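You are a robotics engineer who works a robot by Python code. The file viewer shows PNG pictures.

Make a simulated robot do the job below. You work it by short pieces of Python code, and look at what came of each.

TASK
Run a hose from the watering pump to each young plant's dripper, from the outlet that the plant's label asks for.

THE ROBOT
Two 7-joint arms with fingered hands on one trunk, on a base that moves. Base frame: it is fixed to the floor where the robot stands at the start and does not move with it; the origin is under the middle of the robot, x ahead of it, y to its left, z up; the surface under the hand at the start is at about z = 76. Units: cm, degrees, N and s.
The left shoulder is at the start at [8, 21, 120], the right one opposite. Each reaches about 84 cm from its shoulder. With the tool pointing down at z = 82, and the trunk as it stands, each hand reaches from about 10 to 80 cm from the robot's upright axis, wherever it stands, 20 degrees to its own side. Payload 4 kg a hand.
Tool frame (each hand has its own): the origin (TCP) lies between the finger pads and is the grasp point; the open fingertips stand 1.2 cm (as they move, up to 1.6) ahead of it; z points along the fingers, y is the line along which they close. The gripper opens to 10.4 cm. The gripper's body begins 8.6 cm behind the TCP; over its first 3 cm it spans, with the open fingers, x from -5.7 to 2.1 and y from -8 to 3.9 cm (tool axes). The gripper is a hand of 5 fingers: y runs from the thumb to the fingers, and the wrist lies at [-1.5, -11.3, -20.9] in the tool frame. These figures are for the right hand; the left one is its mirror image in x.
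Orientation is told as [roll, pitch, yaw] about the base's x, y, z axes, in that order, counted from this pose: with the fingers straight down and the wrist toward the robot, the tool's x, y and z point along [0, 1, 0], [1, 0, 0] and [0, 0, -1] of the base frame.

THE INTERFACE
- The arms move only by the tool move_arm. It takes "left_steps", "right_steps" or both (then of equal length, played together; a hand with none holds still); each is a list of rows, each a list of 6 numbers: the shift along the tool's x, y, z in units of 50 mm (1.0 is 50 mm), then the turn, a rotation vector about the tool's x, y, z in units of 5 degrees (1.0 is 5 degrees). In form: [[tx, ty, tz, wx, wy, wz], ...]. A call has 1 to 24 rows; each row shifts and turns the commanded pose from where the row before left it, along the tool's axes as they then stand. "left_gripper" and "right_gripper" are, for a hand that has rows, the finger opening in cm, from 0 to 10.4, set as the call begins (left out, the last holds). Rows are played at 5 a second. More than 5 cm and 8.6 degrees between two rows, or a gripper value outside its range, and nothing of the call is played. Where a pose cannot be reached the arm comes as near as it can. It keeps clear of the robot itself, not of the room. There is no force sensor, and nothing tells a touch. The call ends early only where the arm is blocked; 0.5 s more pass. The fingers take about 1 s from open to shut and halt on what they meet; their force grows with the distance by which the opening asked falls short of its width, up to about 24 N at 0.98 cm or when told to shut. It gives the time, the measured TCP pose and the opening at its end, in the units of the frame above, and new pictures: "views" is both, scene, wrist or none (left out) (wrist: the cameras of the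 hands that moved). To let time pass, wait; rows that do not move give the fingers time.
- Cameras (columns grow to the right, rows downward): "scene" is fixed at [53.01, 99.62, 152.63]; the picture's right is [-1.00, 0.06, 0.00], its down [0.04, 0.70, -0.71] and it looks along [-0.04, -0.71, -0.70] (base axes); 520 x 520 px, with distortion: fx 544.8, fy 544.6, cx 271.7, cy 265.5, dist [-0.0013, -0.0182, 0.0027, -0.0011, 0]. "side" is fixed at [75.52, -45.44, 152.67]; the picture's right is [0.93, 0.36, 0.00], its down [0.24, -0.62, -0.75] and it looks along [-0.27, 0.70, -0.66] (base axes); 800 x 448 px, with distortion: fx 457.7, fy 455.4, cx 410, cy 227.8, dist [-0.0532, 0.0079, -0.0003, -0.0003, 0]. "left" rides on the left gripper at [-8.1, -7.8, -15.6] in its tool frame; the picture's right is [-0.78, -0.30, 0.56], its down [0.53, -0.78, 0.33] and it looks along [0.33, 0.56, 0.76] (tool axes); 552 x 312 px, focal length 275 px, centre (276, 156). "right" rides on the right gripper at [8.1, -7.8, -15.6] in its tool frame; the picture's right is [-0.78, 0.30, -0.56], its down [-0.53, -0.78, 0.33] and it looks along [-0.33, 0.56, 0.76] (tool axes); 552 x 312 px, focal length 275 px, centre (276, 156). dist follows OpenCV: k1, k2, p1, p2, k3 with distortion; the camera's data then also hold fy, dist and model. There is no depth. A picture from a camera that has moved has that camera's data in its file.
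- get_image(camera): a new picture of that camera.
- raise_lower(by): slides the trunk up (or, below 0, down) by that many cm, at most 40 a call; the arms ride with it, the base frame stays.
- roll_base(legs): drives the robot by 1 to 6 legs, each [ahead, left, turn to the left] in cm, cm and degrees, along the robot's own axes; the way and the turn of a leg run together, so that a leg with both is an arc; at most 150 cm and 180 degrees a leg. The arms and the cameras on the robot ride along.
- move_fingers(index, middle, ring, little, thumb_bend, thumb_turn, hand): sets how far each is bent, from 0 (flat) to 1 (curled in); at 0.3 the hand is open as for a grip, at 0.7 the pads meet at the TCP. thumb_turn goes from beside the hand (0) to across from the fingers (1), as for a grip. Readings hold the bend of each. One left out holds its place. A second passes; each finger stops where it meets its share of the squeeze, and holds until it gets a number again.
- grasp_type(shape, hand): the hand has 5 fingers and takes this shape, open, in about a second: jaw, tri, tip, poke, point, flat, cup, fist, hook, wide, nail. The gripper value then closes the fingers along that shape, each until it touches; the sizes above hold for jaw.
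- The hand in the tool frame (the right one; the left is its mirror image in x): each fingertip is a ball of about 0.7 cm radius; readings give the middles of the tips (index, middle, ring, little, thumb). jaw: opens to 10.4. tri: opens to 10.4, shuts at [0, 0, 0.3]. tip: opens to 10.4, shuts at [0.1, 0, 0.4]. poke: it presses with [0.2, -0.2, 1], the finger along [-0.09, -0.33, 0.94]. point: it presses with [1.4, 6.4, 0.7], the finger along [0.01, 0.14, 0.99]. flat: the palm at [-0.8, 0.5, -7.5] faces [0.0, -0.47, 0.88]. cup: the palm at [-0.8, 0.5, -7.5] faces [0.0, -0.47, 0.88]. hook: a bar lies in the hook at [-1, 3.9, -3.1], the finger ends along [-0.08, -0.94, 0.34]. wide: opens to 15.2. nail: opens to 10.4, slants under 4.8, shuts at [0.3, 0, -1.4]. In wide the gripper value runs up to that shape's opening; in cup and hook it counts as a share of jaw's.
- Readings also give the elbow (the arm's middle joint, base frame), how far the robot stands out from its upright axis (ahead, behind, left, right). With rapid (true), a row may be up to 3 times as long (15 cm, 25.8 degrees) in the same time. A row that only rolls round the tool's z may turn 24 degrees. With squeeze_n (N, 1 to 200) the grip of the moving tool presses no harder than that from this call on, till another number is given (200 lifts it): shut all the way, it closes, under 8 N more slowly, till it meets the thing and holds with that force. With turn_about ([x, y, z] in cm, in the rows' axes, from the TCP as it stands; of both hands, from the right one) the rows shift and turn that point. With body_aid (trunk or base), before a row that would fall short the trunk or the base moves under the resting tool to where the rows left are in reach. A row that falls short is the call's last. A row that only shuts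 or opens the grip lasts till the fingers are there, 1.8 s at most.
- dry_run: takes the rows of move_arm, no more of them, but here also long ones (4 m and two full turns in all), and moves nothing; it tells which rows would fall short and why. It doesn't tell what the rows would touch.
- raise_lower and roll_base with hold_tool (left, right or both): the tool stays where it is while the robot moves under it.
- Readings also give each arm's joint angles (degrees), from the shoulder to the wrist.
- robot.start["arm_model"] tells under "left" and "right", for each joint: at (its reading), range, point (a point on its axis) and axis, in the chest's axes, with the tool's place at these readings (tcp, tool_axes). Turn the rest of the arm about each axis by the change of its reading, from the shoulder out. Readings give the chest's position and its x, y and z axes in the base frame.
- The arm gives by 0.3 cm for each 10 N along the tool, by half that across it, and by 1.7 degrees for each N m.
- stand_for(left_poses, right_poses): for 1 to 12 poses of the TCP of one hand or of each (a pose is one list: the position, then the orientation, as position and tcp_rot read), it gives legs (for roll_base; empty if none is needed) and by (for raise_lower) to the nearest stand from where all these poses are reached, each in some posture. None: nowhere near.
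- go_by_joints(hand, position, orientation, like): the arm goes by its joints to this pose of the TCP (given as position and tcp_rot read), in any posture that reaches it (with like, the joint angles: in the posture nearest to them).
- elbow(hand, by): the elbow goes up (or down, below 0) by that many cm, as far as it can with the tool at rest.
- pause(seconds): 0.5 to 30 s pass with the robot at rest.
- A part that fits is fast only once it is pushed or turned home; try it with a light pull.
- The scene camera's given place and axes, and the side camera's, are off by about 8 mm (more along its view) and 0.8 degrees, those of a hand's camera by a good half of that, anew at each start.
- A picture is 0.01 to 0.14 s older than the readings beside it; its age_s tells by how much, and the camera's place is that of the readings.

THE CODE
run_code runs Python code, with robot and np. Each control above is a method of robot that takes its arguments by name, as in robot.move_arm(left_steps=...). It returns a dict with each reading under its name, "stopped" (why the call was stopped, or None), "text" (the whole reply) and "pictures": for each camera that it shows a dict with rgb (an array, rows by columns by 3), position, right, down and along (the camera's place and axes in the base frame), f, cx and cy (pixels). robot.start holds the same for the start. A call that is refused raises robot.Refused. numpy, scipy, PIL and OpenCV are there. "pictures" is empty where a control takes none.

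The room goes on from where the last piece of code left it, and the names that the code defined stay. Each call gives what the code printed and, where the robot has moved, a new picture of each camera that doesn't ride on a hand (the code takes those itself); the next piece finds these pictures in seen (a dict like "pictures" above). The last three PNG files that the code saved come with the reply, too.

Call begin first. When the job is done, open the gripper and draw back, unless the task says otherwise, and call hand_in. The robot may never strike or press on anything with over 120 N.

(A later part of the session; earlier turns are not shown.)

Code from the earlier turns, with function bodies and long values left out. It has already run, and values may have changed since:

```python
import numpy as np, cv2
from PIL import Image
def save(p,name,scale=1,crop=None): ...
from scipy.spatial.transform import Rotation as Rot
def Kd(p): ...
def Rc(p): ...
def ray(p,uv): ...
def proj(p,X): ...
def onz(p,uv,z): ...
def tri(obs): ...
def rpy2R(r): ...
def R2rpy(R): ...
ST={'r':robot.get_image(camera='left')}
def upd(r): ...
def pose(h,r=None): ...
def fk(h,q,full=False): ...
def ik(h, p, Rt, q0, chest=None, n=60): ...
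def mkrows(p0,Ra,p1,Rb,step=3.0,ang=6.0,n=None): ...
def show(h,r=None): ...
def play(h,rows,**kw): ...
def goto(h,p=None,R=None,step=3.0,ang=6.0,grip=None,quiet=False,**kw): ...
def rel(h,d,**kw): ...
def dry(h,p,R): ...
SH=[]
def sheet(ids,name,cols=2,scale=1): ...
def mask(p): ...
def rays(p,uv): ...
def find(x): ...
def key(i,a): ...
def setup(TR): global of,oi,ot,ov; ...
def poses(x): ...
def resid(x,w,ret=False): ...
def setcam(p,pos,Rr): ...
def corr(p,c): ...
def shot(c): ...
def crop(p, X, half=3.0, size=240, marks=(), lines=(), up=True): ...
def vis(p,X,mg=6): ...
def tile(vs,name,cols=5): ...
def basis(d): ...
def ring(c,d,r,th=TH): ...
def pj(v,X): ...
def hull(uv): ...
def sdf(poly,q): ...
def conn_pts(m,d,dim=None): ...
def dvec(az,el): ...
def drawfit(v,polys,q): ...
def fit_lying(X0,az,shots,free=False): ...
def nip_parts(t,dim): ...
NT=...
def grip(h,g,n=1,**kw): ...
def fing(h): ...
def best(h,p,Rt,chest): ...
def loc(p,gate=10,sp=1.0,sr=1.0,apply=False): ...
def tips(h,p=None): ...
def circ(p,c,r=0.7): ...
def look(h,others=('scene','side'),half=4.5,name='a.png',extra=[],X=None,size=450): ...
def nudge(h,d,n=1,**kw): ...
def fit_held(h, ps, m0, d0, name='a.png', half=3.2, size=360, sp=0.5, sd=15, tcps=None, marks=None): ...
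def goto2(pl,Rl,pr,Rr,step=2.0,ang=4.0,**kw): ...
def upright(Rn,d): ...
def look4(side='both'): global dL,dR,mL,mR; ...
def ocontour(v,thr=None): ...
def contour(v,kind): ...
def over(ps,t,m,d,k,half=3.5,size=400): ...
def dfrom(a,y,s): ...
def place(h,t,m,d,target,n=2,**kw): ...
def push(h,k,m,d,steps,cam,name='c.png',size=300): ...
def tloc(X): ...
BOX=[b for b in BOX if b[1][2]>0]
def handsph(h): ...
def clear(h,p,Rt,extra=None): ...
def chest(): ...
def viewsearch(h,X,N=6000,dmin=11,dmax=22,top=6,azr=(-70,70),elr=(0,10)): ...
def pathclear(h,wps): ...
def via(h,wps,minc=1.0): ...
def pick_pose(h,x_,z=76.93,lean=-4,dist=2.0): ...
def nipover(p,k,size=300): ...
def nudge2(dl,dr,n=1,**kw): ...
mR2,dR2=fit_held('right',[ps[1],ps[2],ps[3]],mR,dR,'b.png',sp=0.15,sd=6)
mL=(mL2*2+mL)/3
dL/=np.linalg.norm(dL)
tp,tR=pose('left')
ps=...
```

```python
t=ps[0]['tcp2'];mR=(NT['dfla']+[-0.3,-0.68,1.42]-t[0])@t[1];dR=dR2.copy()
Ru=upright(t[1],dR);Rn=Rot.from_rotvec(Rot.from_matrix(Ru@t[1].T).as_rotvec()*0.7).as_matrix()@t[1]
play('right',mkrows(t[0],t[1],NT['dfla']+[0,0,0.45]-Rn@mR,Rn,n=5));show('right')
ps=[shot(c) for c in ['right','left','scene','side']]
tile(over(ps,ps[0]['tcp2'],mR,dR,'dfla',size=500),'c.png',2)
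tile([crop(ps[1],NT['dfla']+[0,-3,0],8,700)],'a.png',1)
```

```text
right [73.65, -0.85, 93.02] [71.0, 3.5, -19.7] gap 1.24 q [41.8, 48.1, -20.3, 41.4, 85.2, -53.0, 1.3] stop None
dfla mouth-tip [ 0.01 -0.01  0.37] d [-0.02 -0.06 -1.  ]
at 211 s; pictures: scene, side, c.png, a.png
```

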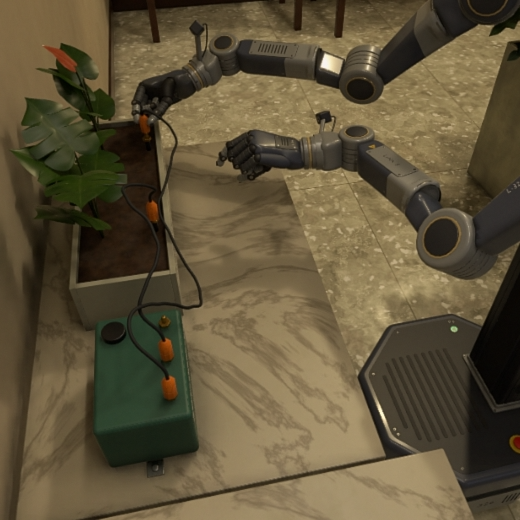

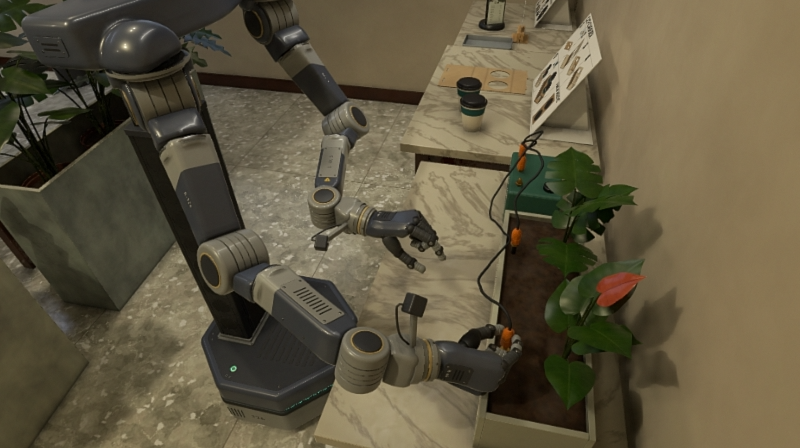

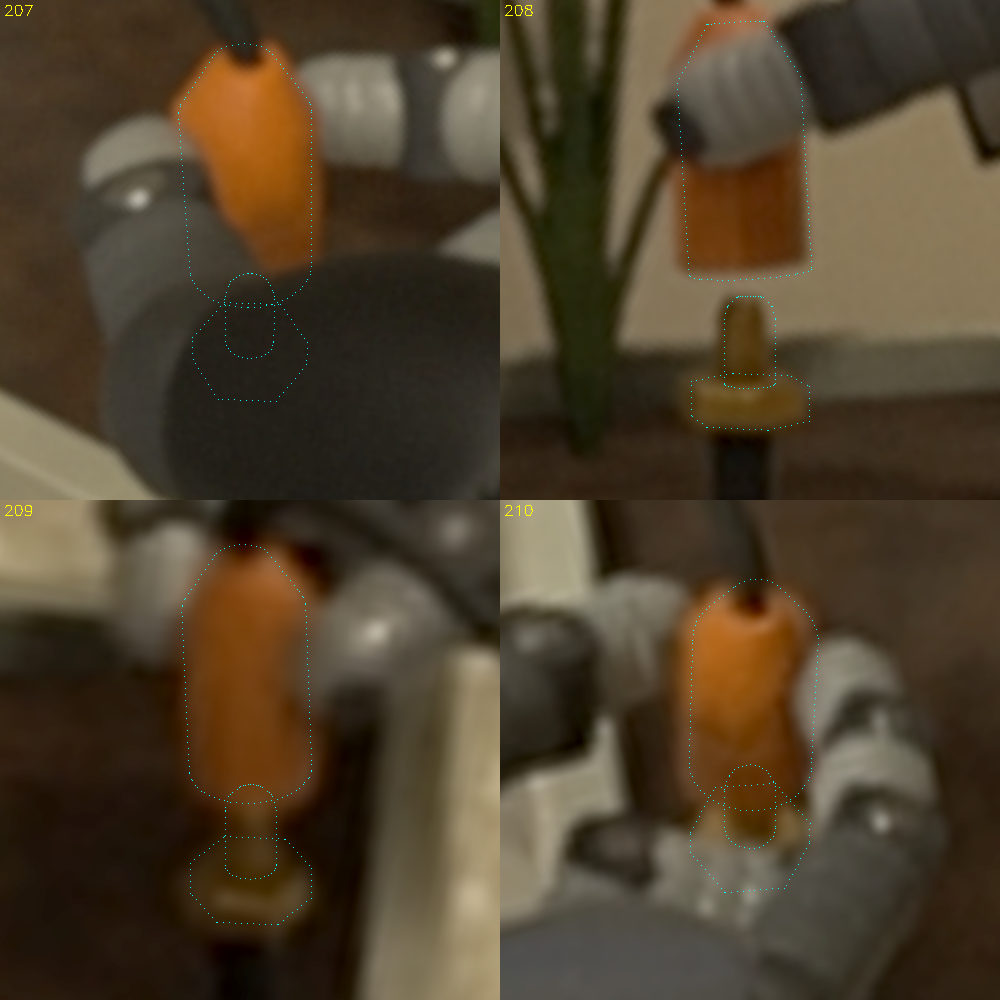

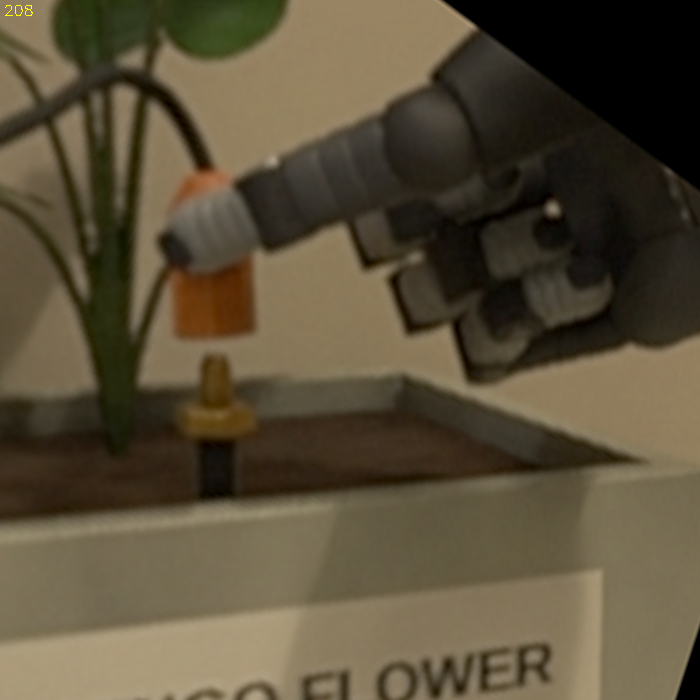

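```python
push('right','dfla',mR,dR,[[0.07,-0.03,-0.55],0.35,[-0.02,-0.07,-0.35],0.3],'left',size=340)
```

```text
dfla mouth-tip [ 0.17  0.08 -0.09] d [-0.02 -0.06 -1.  ]
   gap 1.24 [0.02, 1.31, 0.44] [-0.13, -1.51, 0.36] [ 70.98   3.52 -19.71]
dfla mouth-tip [ 0.07  0.08 -0.34] d [-0.02 -0.06 -1.  ]
   gap 1.24 [0.02, 1.31, 0.44] [0.0, -1.46, 0.25] [ 71.02   3.5  -19.76]
dfla mouth-tip [ 0.06  0.03 -0.71] d [-0.02 -0.05 -1.  ]
   gap 1.14 [0.04, 1.27, 0.38] [0.0, -1.4, 0.31] [ 71.07   3.54 -19.71]
dfla mouth-tip [ 0.12 -0.13 -0.75] d [-0.02 -0.05 -1.  ]
   gap 1.14 [0.04, 1.27, 0.38] [0.11, -1.36, 0.26] [ 71.18   3.43 -19.69]
at 214 s; pictures: scene, side, c.png
```

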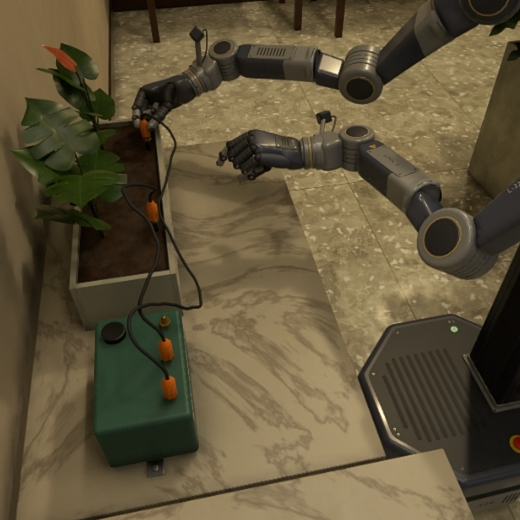

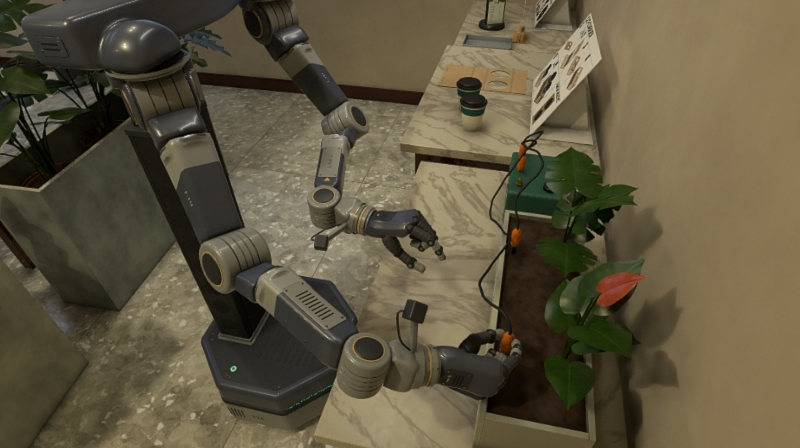

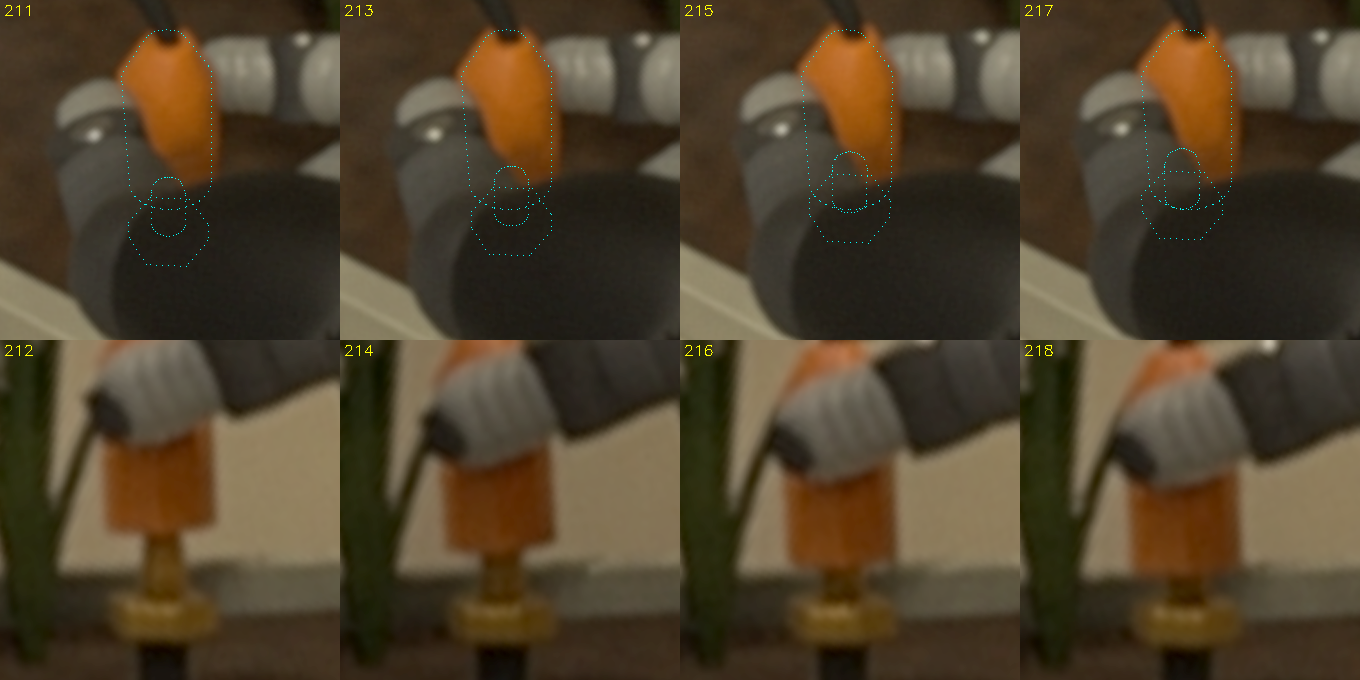

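```python
push('right','dfla',mR,dR,[[-0.1,0.03,-0.3],0.3,0.3,0.25],'left',size=340)
```

```text
dfla mouth-tip [ 0.09 -0.1  -0.86] d [-0.02 -0.05 -1.  ]
   gap 1.15 [0.21, 1.28, 0.42] [0.11, -1.36, 0.26] [ 71.29   3.27 -19.75]
dfla mouth-tip [ 0.08 -0.09 -1.05] d [-0.02 -0.05 -1.  ]
   gap 1.15 [0.21, 1.28, 0.42] [0.22, -1.35, 0.3] [ 71.47   3.14 -19.78]
dfla mouth-tip [ 0.1  -0.04 -1.36] d [-0.02 -0.05 -1.  ]
   gap 1.2 [0.14, 1.22, 0.32] [0.18, -1.52, 0.27] [ 71.39   3.24 -19.78]
dfla mouth-tip [ 0.03 -0.05 -1.36] d [-0.02 -0.05 -1.  ]
   gap 1.2 [0.14, 1.22, 0.32] [0.18, -1.52, 0.27] [ 71.44   3.16 -19.84]
at 217 s; pictures: scene, side, c.png
```

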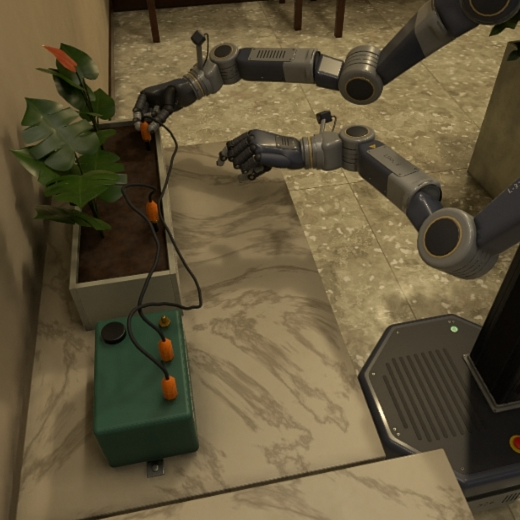

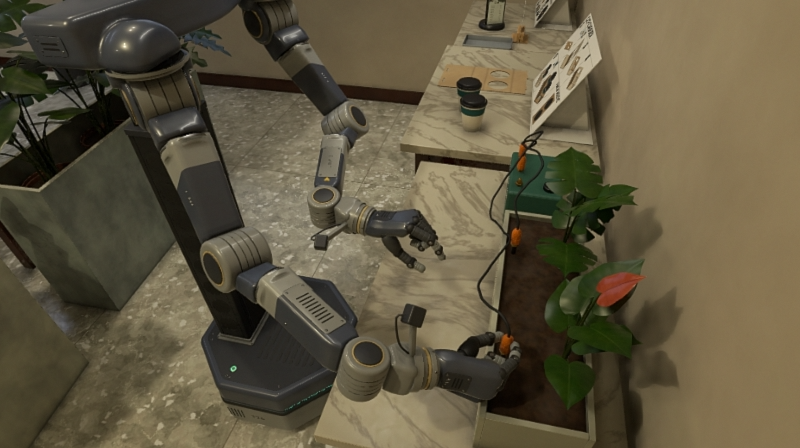

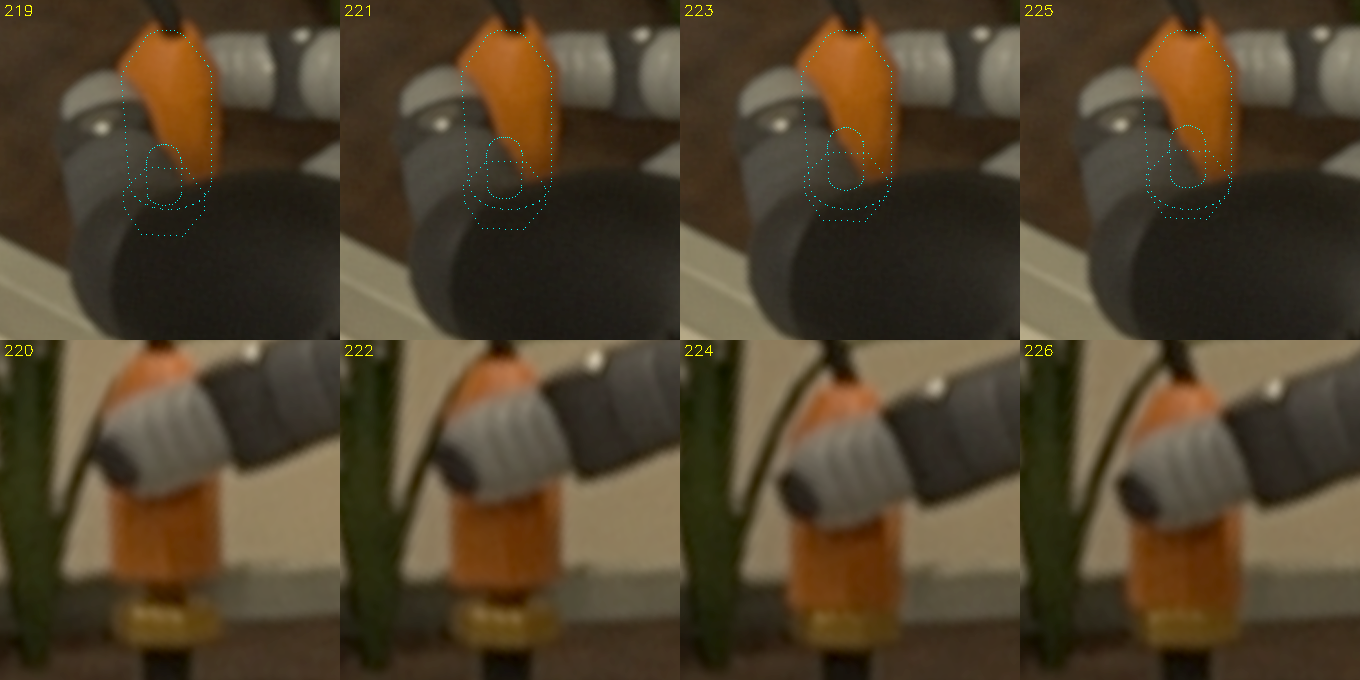

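```python
push('right','dfla',mR,dR,[-0.95,-0.5,0.45],'left',size=340)
grip('right',4.0,4)
tp,tR=pose('right');goto('right',tp-tR[:,2]*4.5+[0,0,0.8],step=1.2)
rel('right',[-6,-2,4],step=2)
via('right',[([50,-14,101],[30,0,-5])],minc=0)
a=shot('left');tile([crop(a,NT['dfla']+[0,0,0.3],3.2,500)],'a.png',1)
```

```text
dfla mouth-tip [-0.   -0.14 -1.31] d [-0.02 -0.06 -1.  ]
   gap 1.21 [0.17, 1.3, 0.46] [0.02, -1.36, 0.25] [ 71.01   3.52 -19.76]
dfla mouth-tip [-0.17 -0.04 -0.97] d [-0.03 -0.05 -1.  ]
   gap 1.25 [0.17, 1.3, 0.46] [-0.32, -1.42, 0.26] [ 70.99   3.78 -19.71]
dfla mouth-tip [-0.03 -0.03 -1.1 ] d [-0.02 -0.05 -1.  ]
   gap 1.25 [0.11, 1.28, 0.44] [-0.08, -1.48, 0.34] [ 71.07   3.43 -19.66]
right [72.32, -4.85, 93.59] [70.9, 3.4, -19.7] gap 4.11 q [46.4, 49.8, -20.8, 39.7, 86.9, -57.5, -0.6] stop None
right [66.2, -6.87, 97.67] [71.0, 3.5, -19.8] gap 4.11 q [56.1, 42.8, -22.2, 59.9, 80.7, -65.2, 11.2] stop None
[[5.6, 7.4, 8.9, 10.1, 11.6, 13.2, 15.0, 16.9, 17.2]]
right [49.88, -14.14, 100.88] [30.0, -0.5, -4.9] gap 4.11 q [78.9, 48.1, -32.3, 87.9, 67.2, -95.3, 1.8] stop None
at 226 s; pictures: scene, side, c.png, a.png
```

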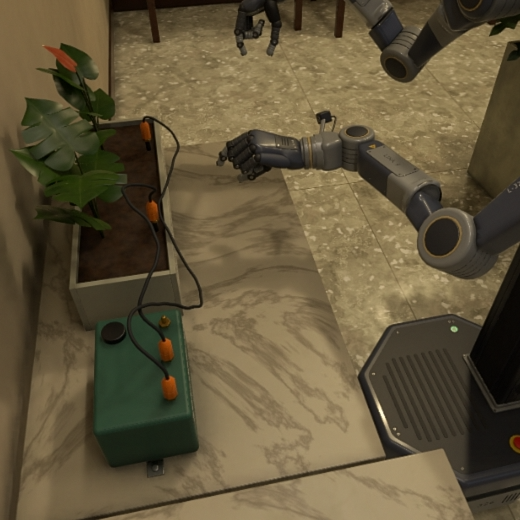

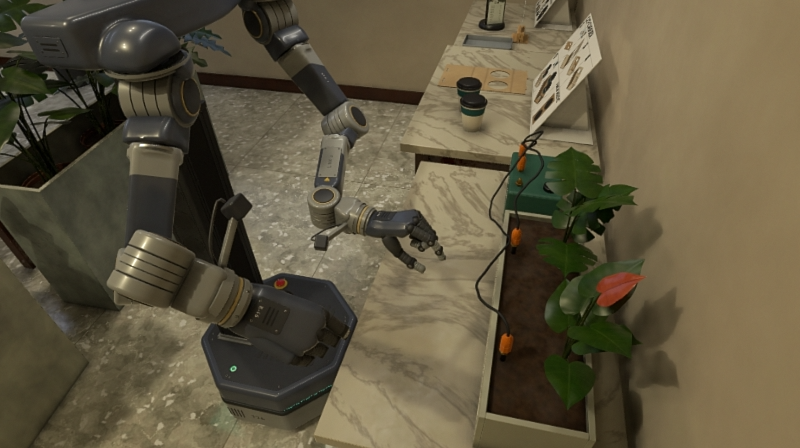

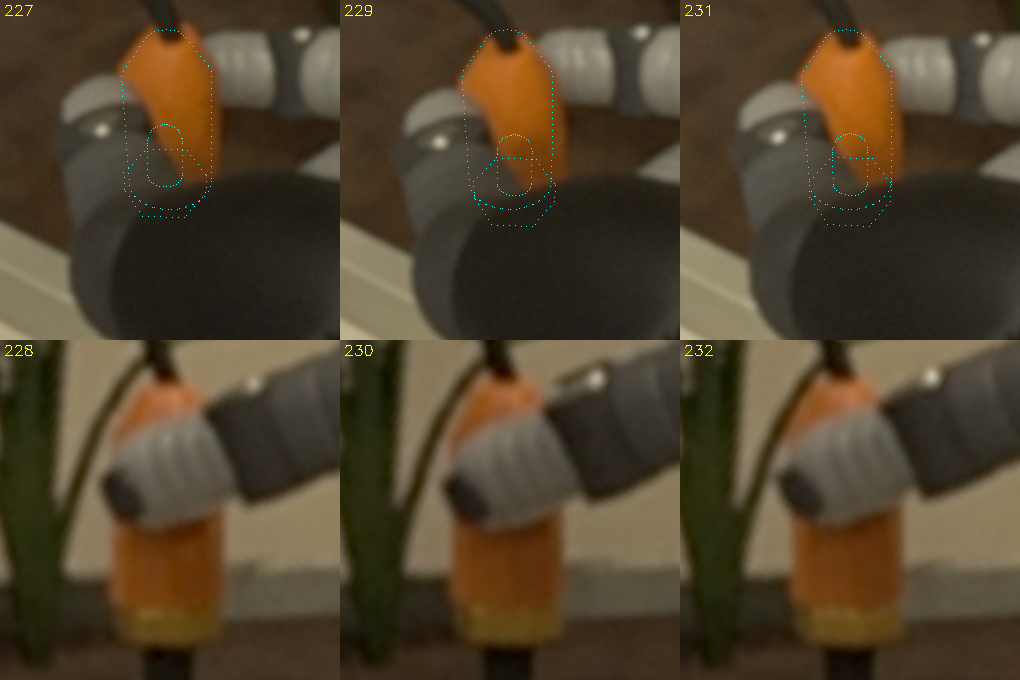

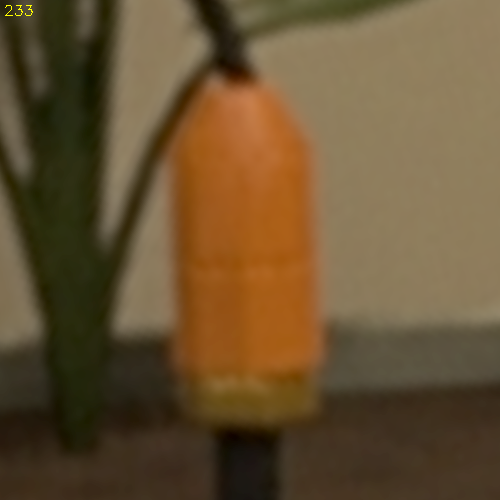

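```python
vs=[]
if via('left',[([52,39,89.5],[-10,-48,8])],minc=1.5):
    a=shot('left');vs.append(crop(a,NT['dmon']+[0,0,0.3],3.2,450));save(a,'b.png',1.8)
if via('left',[([53,63,88.5],[-8,-48,25])],minc=1.5):
    a=shot('left');vs+=[crop(a,NT[k]+[0,0,0.3],3.2,450) for k in ('weekly','daily')];save(a,'c.png',1.8)
tile(vs,'a.png',3)
```

```text
[[4.6, 4.6, 4.6, 4.7, 4.7, 4.8, 4.8, 4.8, 4.9]]
left [51.78, 38.82, 89.42] [-10.3, -47.9, 8.3] gap 4.13 q [67.4, 22.4, -110.9, 98.5, -61.3, -36.2, 90.5] stop None
[[5.1, 4.5, 3.9, 3.4, 2.8, 2.4, 4.0, 6.3, 5.9]]
left [52.95, 62.95, 88.47] [-8.0, -48.1, 25.0] gap 4.13 q [82.9, 34.9, -105.0, 91.8, -59.2, -29.9, 101.5] stop None
at 232 s; pictures: scene, side, b.png, c.png, a.png
```

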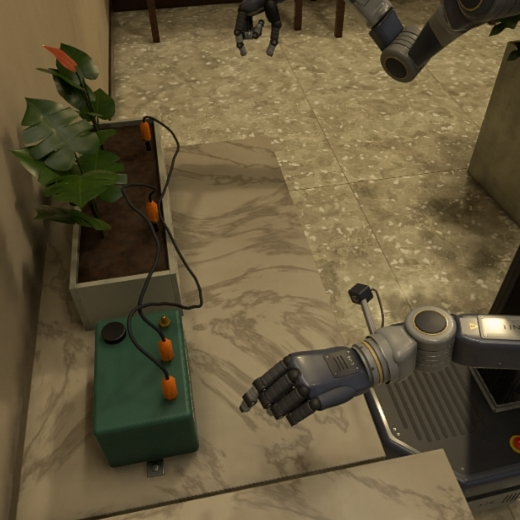

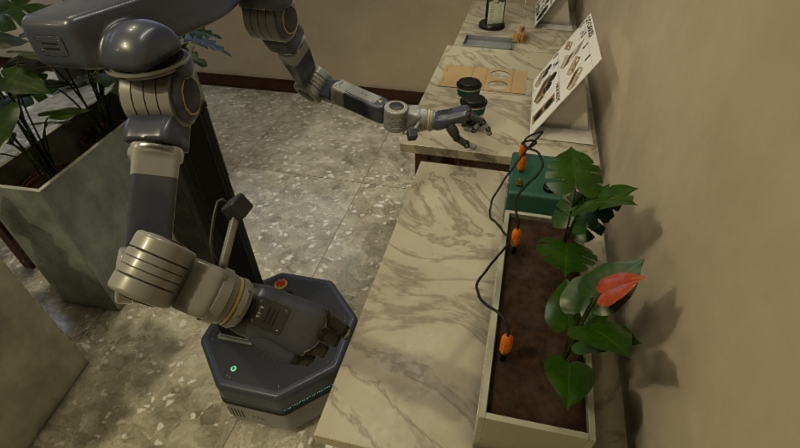

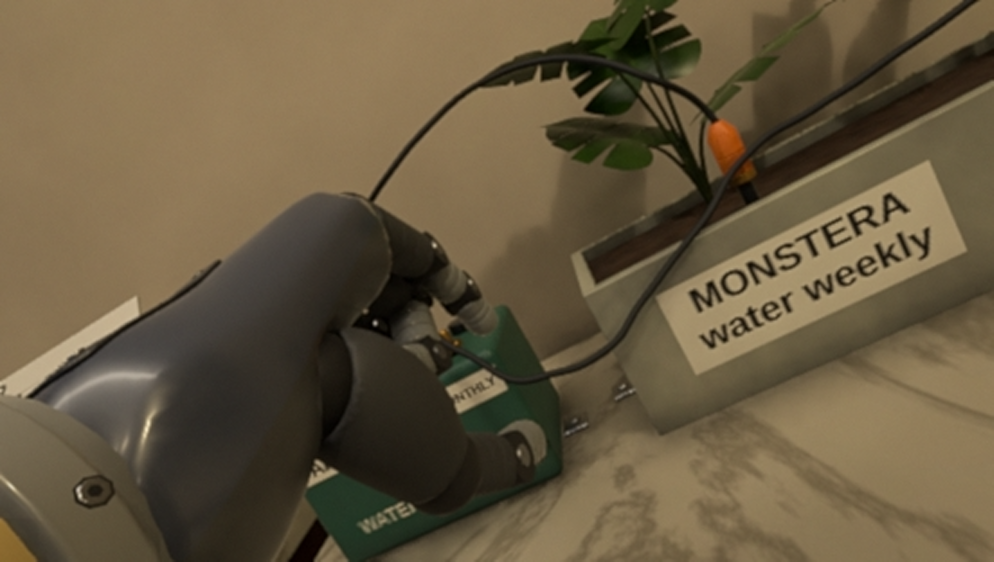

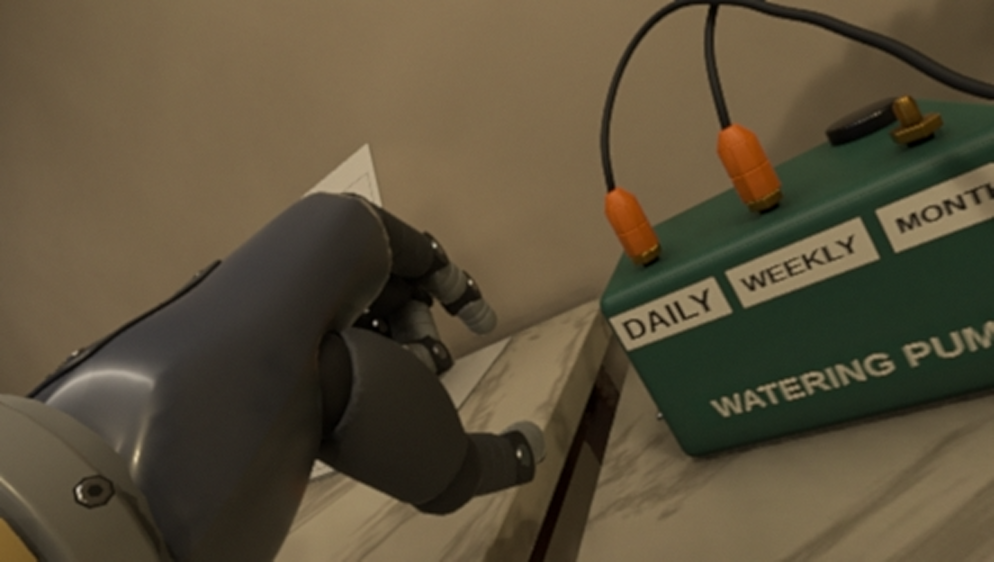

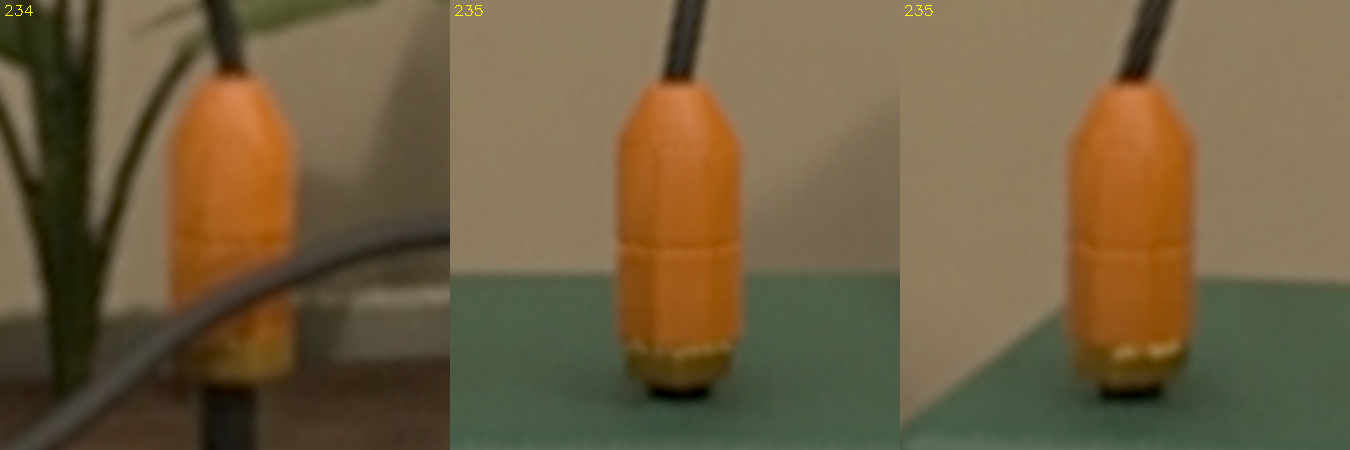

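```python
via('left',[([45,56,99],[-8,-30,15]),([40,52,104],[0,-10,9])],minc=1.5)
via('right',[([44,-8,104],[0,-10,9])],minc=1.5)
for h in ['left','right']:
    upd(robot.grasp_type(shape='jaw',hand=h));grip(h,10.4,3)
upd(robot.pause(seconds=4))
s=shot('scene');d_=shot('side')
save(s,'a.png',2.5,(0,60,300,500));print(ST['r']['left_finger_gap'],ST['r']['right_finger_gap'])
Image.fromarray(np.vstack([SH[1]['rgb'],d_['rgb']])).save('b.png')
```

```text
[[5.9, 7.1, 8.3, 8.2, 8.2, 8.4, 8.7, 9.3, 10.2], [10.2, 10.8, 11.4, 12.0, 12.7, 13.5, 14.2, 15.0, 15.8]]
left [45.14, 56.26, 98.96] [-8.0, -29.8, 15.1] gap 4.13 q [80.1, 70.9, -105.2, 125.2, 4.9, -50.4, 78.6] stop None
left [39.77, 51.81, 103.99] [-0.1, -10.5, 9.2] gap 4.13 q [67.9, 95.7, -85.3, 130.4, 53.3, -70.1, 71.0] stop None
[[18.8, 18.8, 18.9, 19.1, 19.3, 19.6, 19.9, 20.3, 20.8]]
right [44.16, -8.07, 104.1] [0.2, -9.7, 9.0] gap 4.11 q [84.5, 43.4, -39.2, 120.9, 56.9, -99.5, -4.3] stop None
9.72 10.19
at 247 s; pictures: scene, side, a.png, b.png
```

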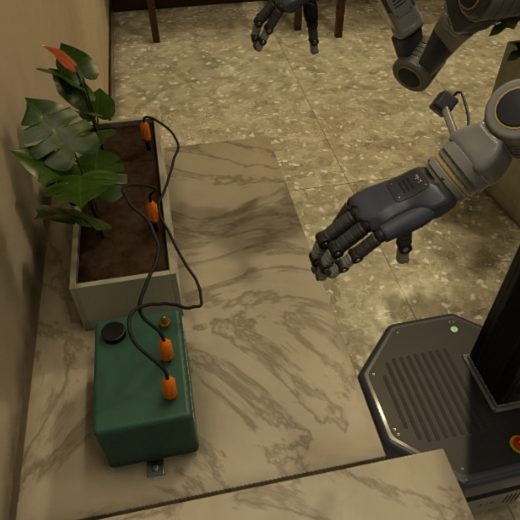

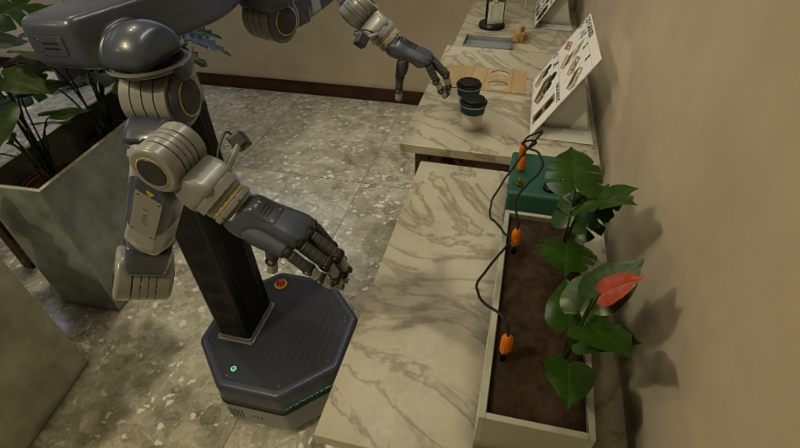

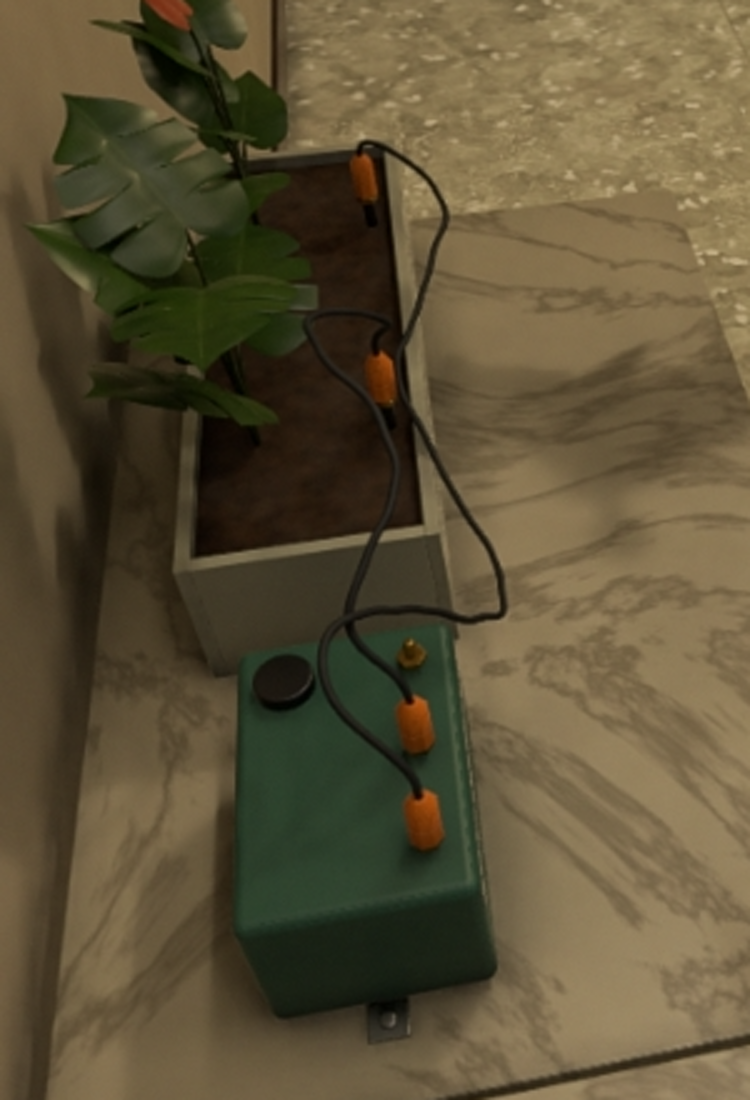

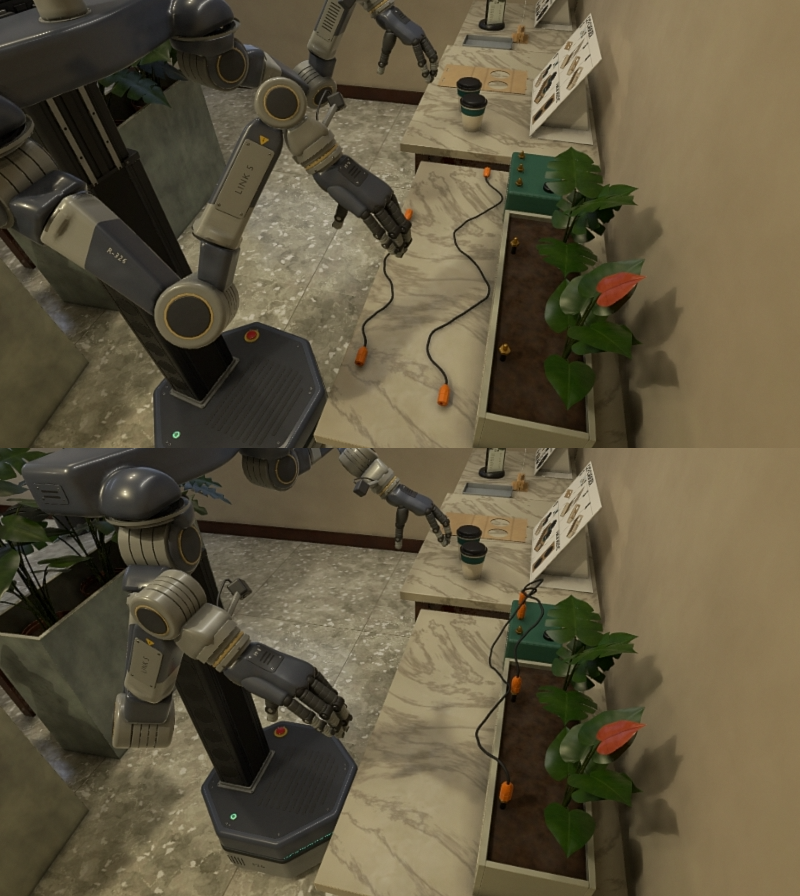

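Request:
hand_in()

```text
Handed in.
```

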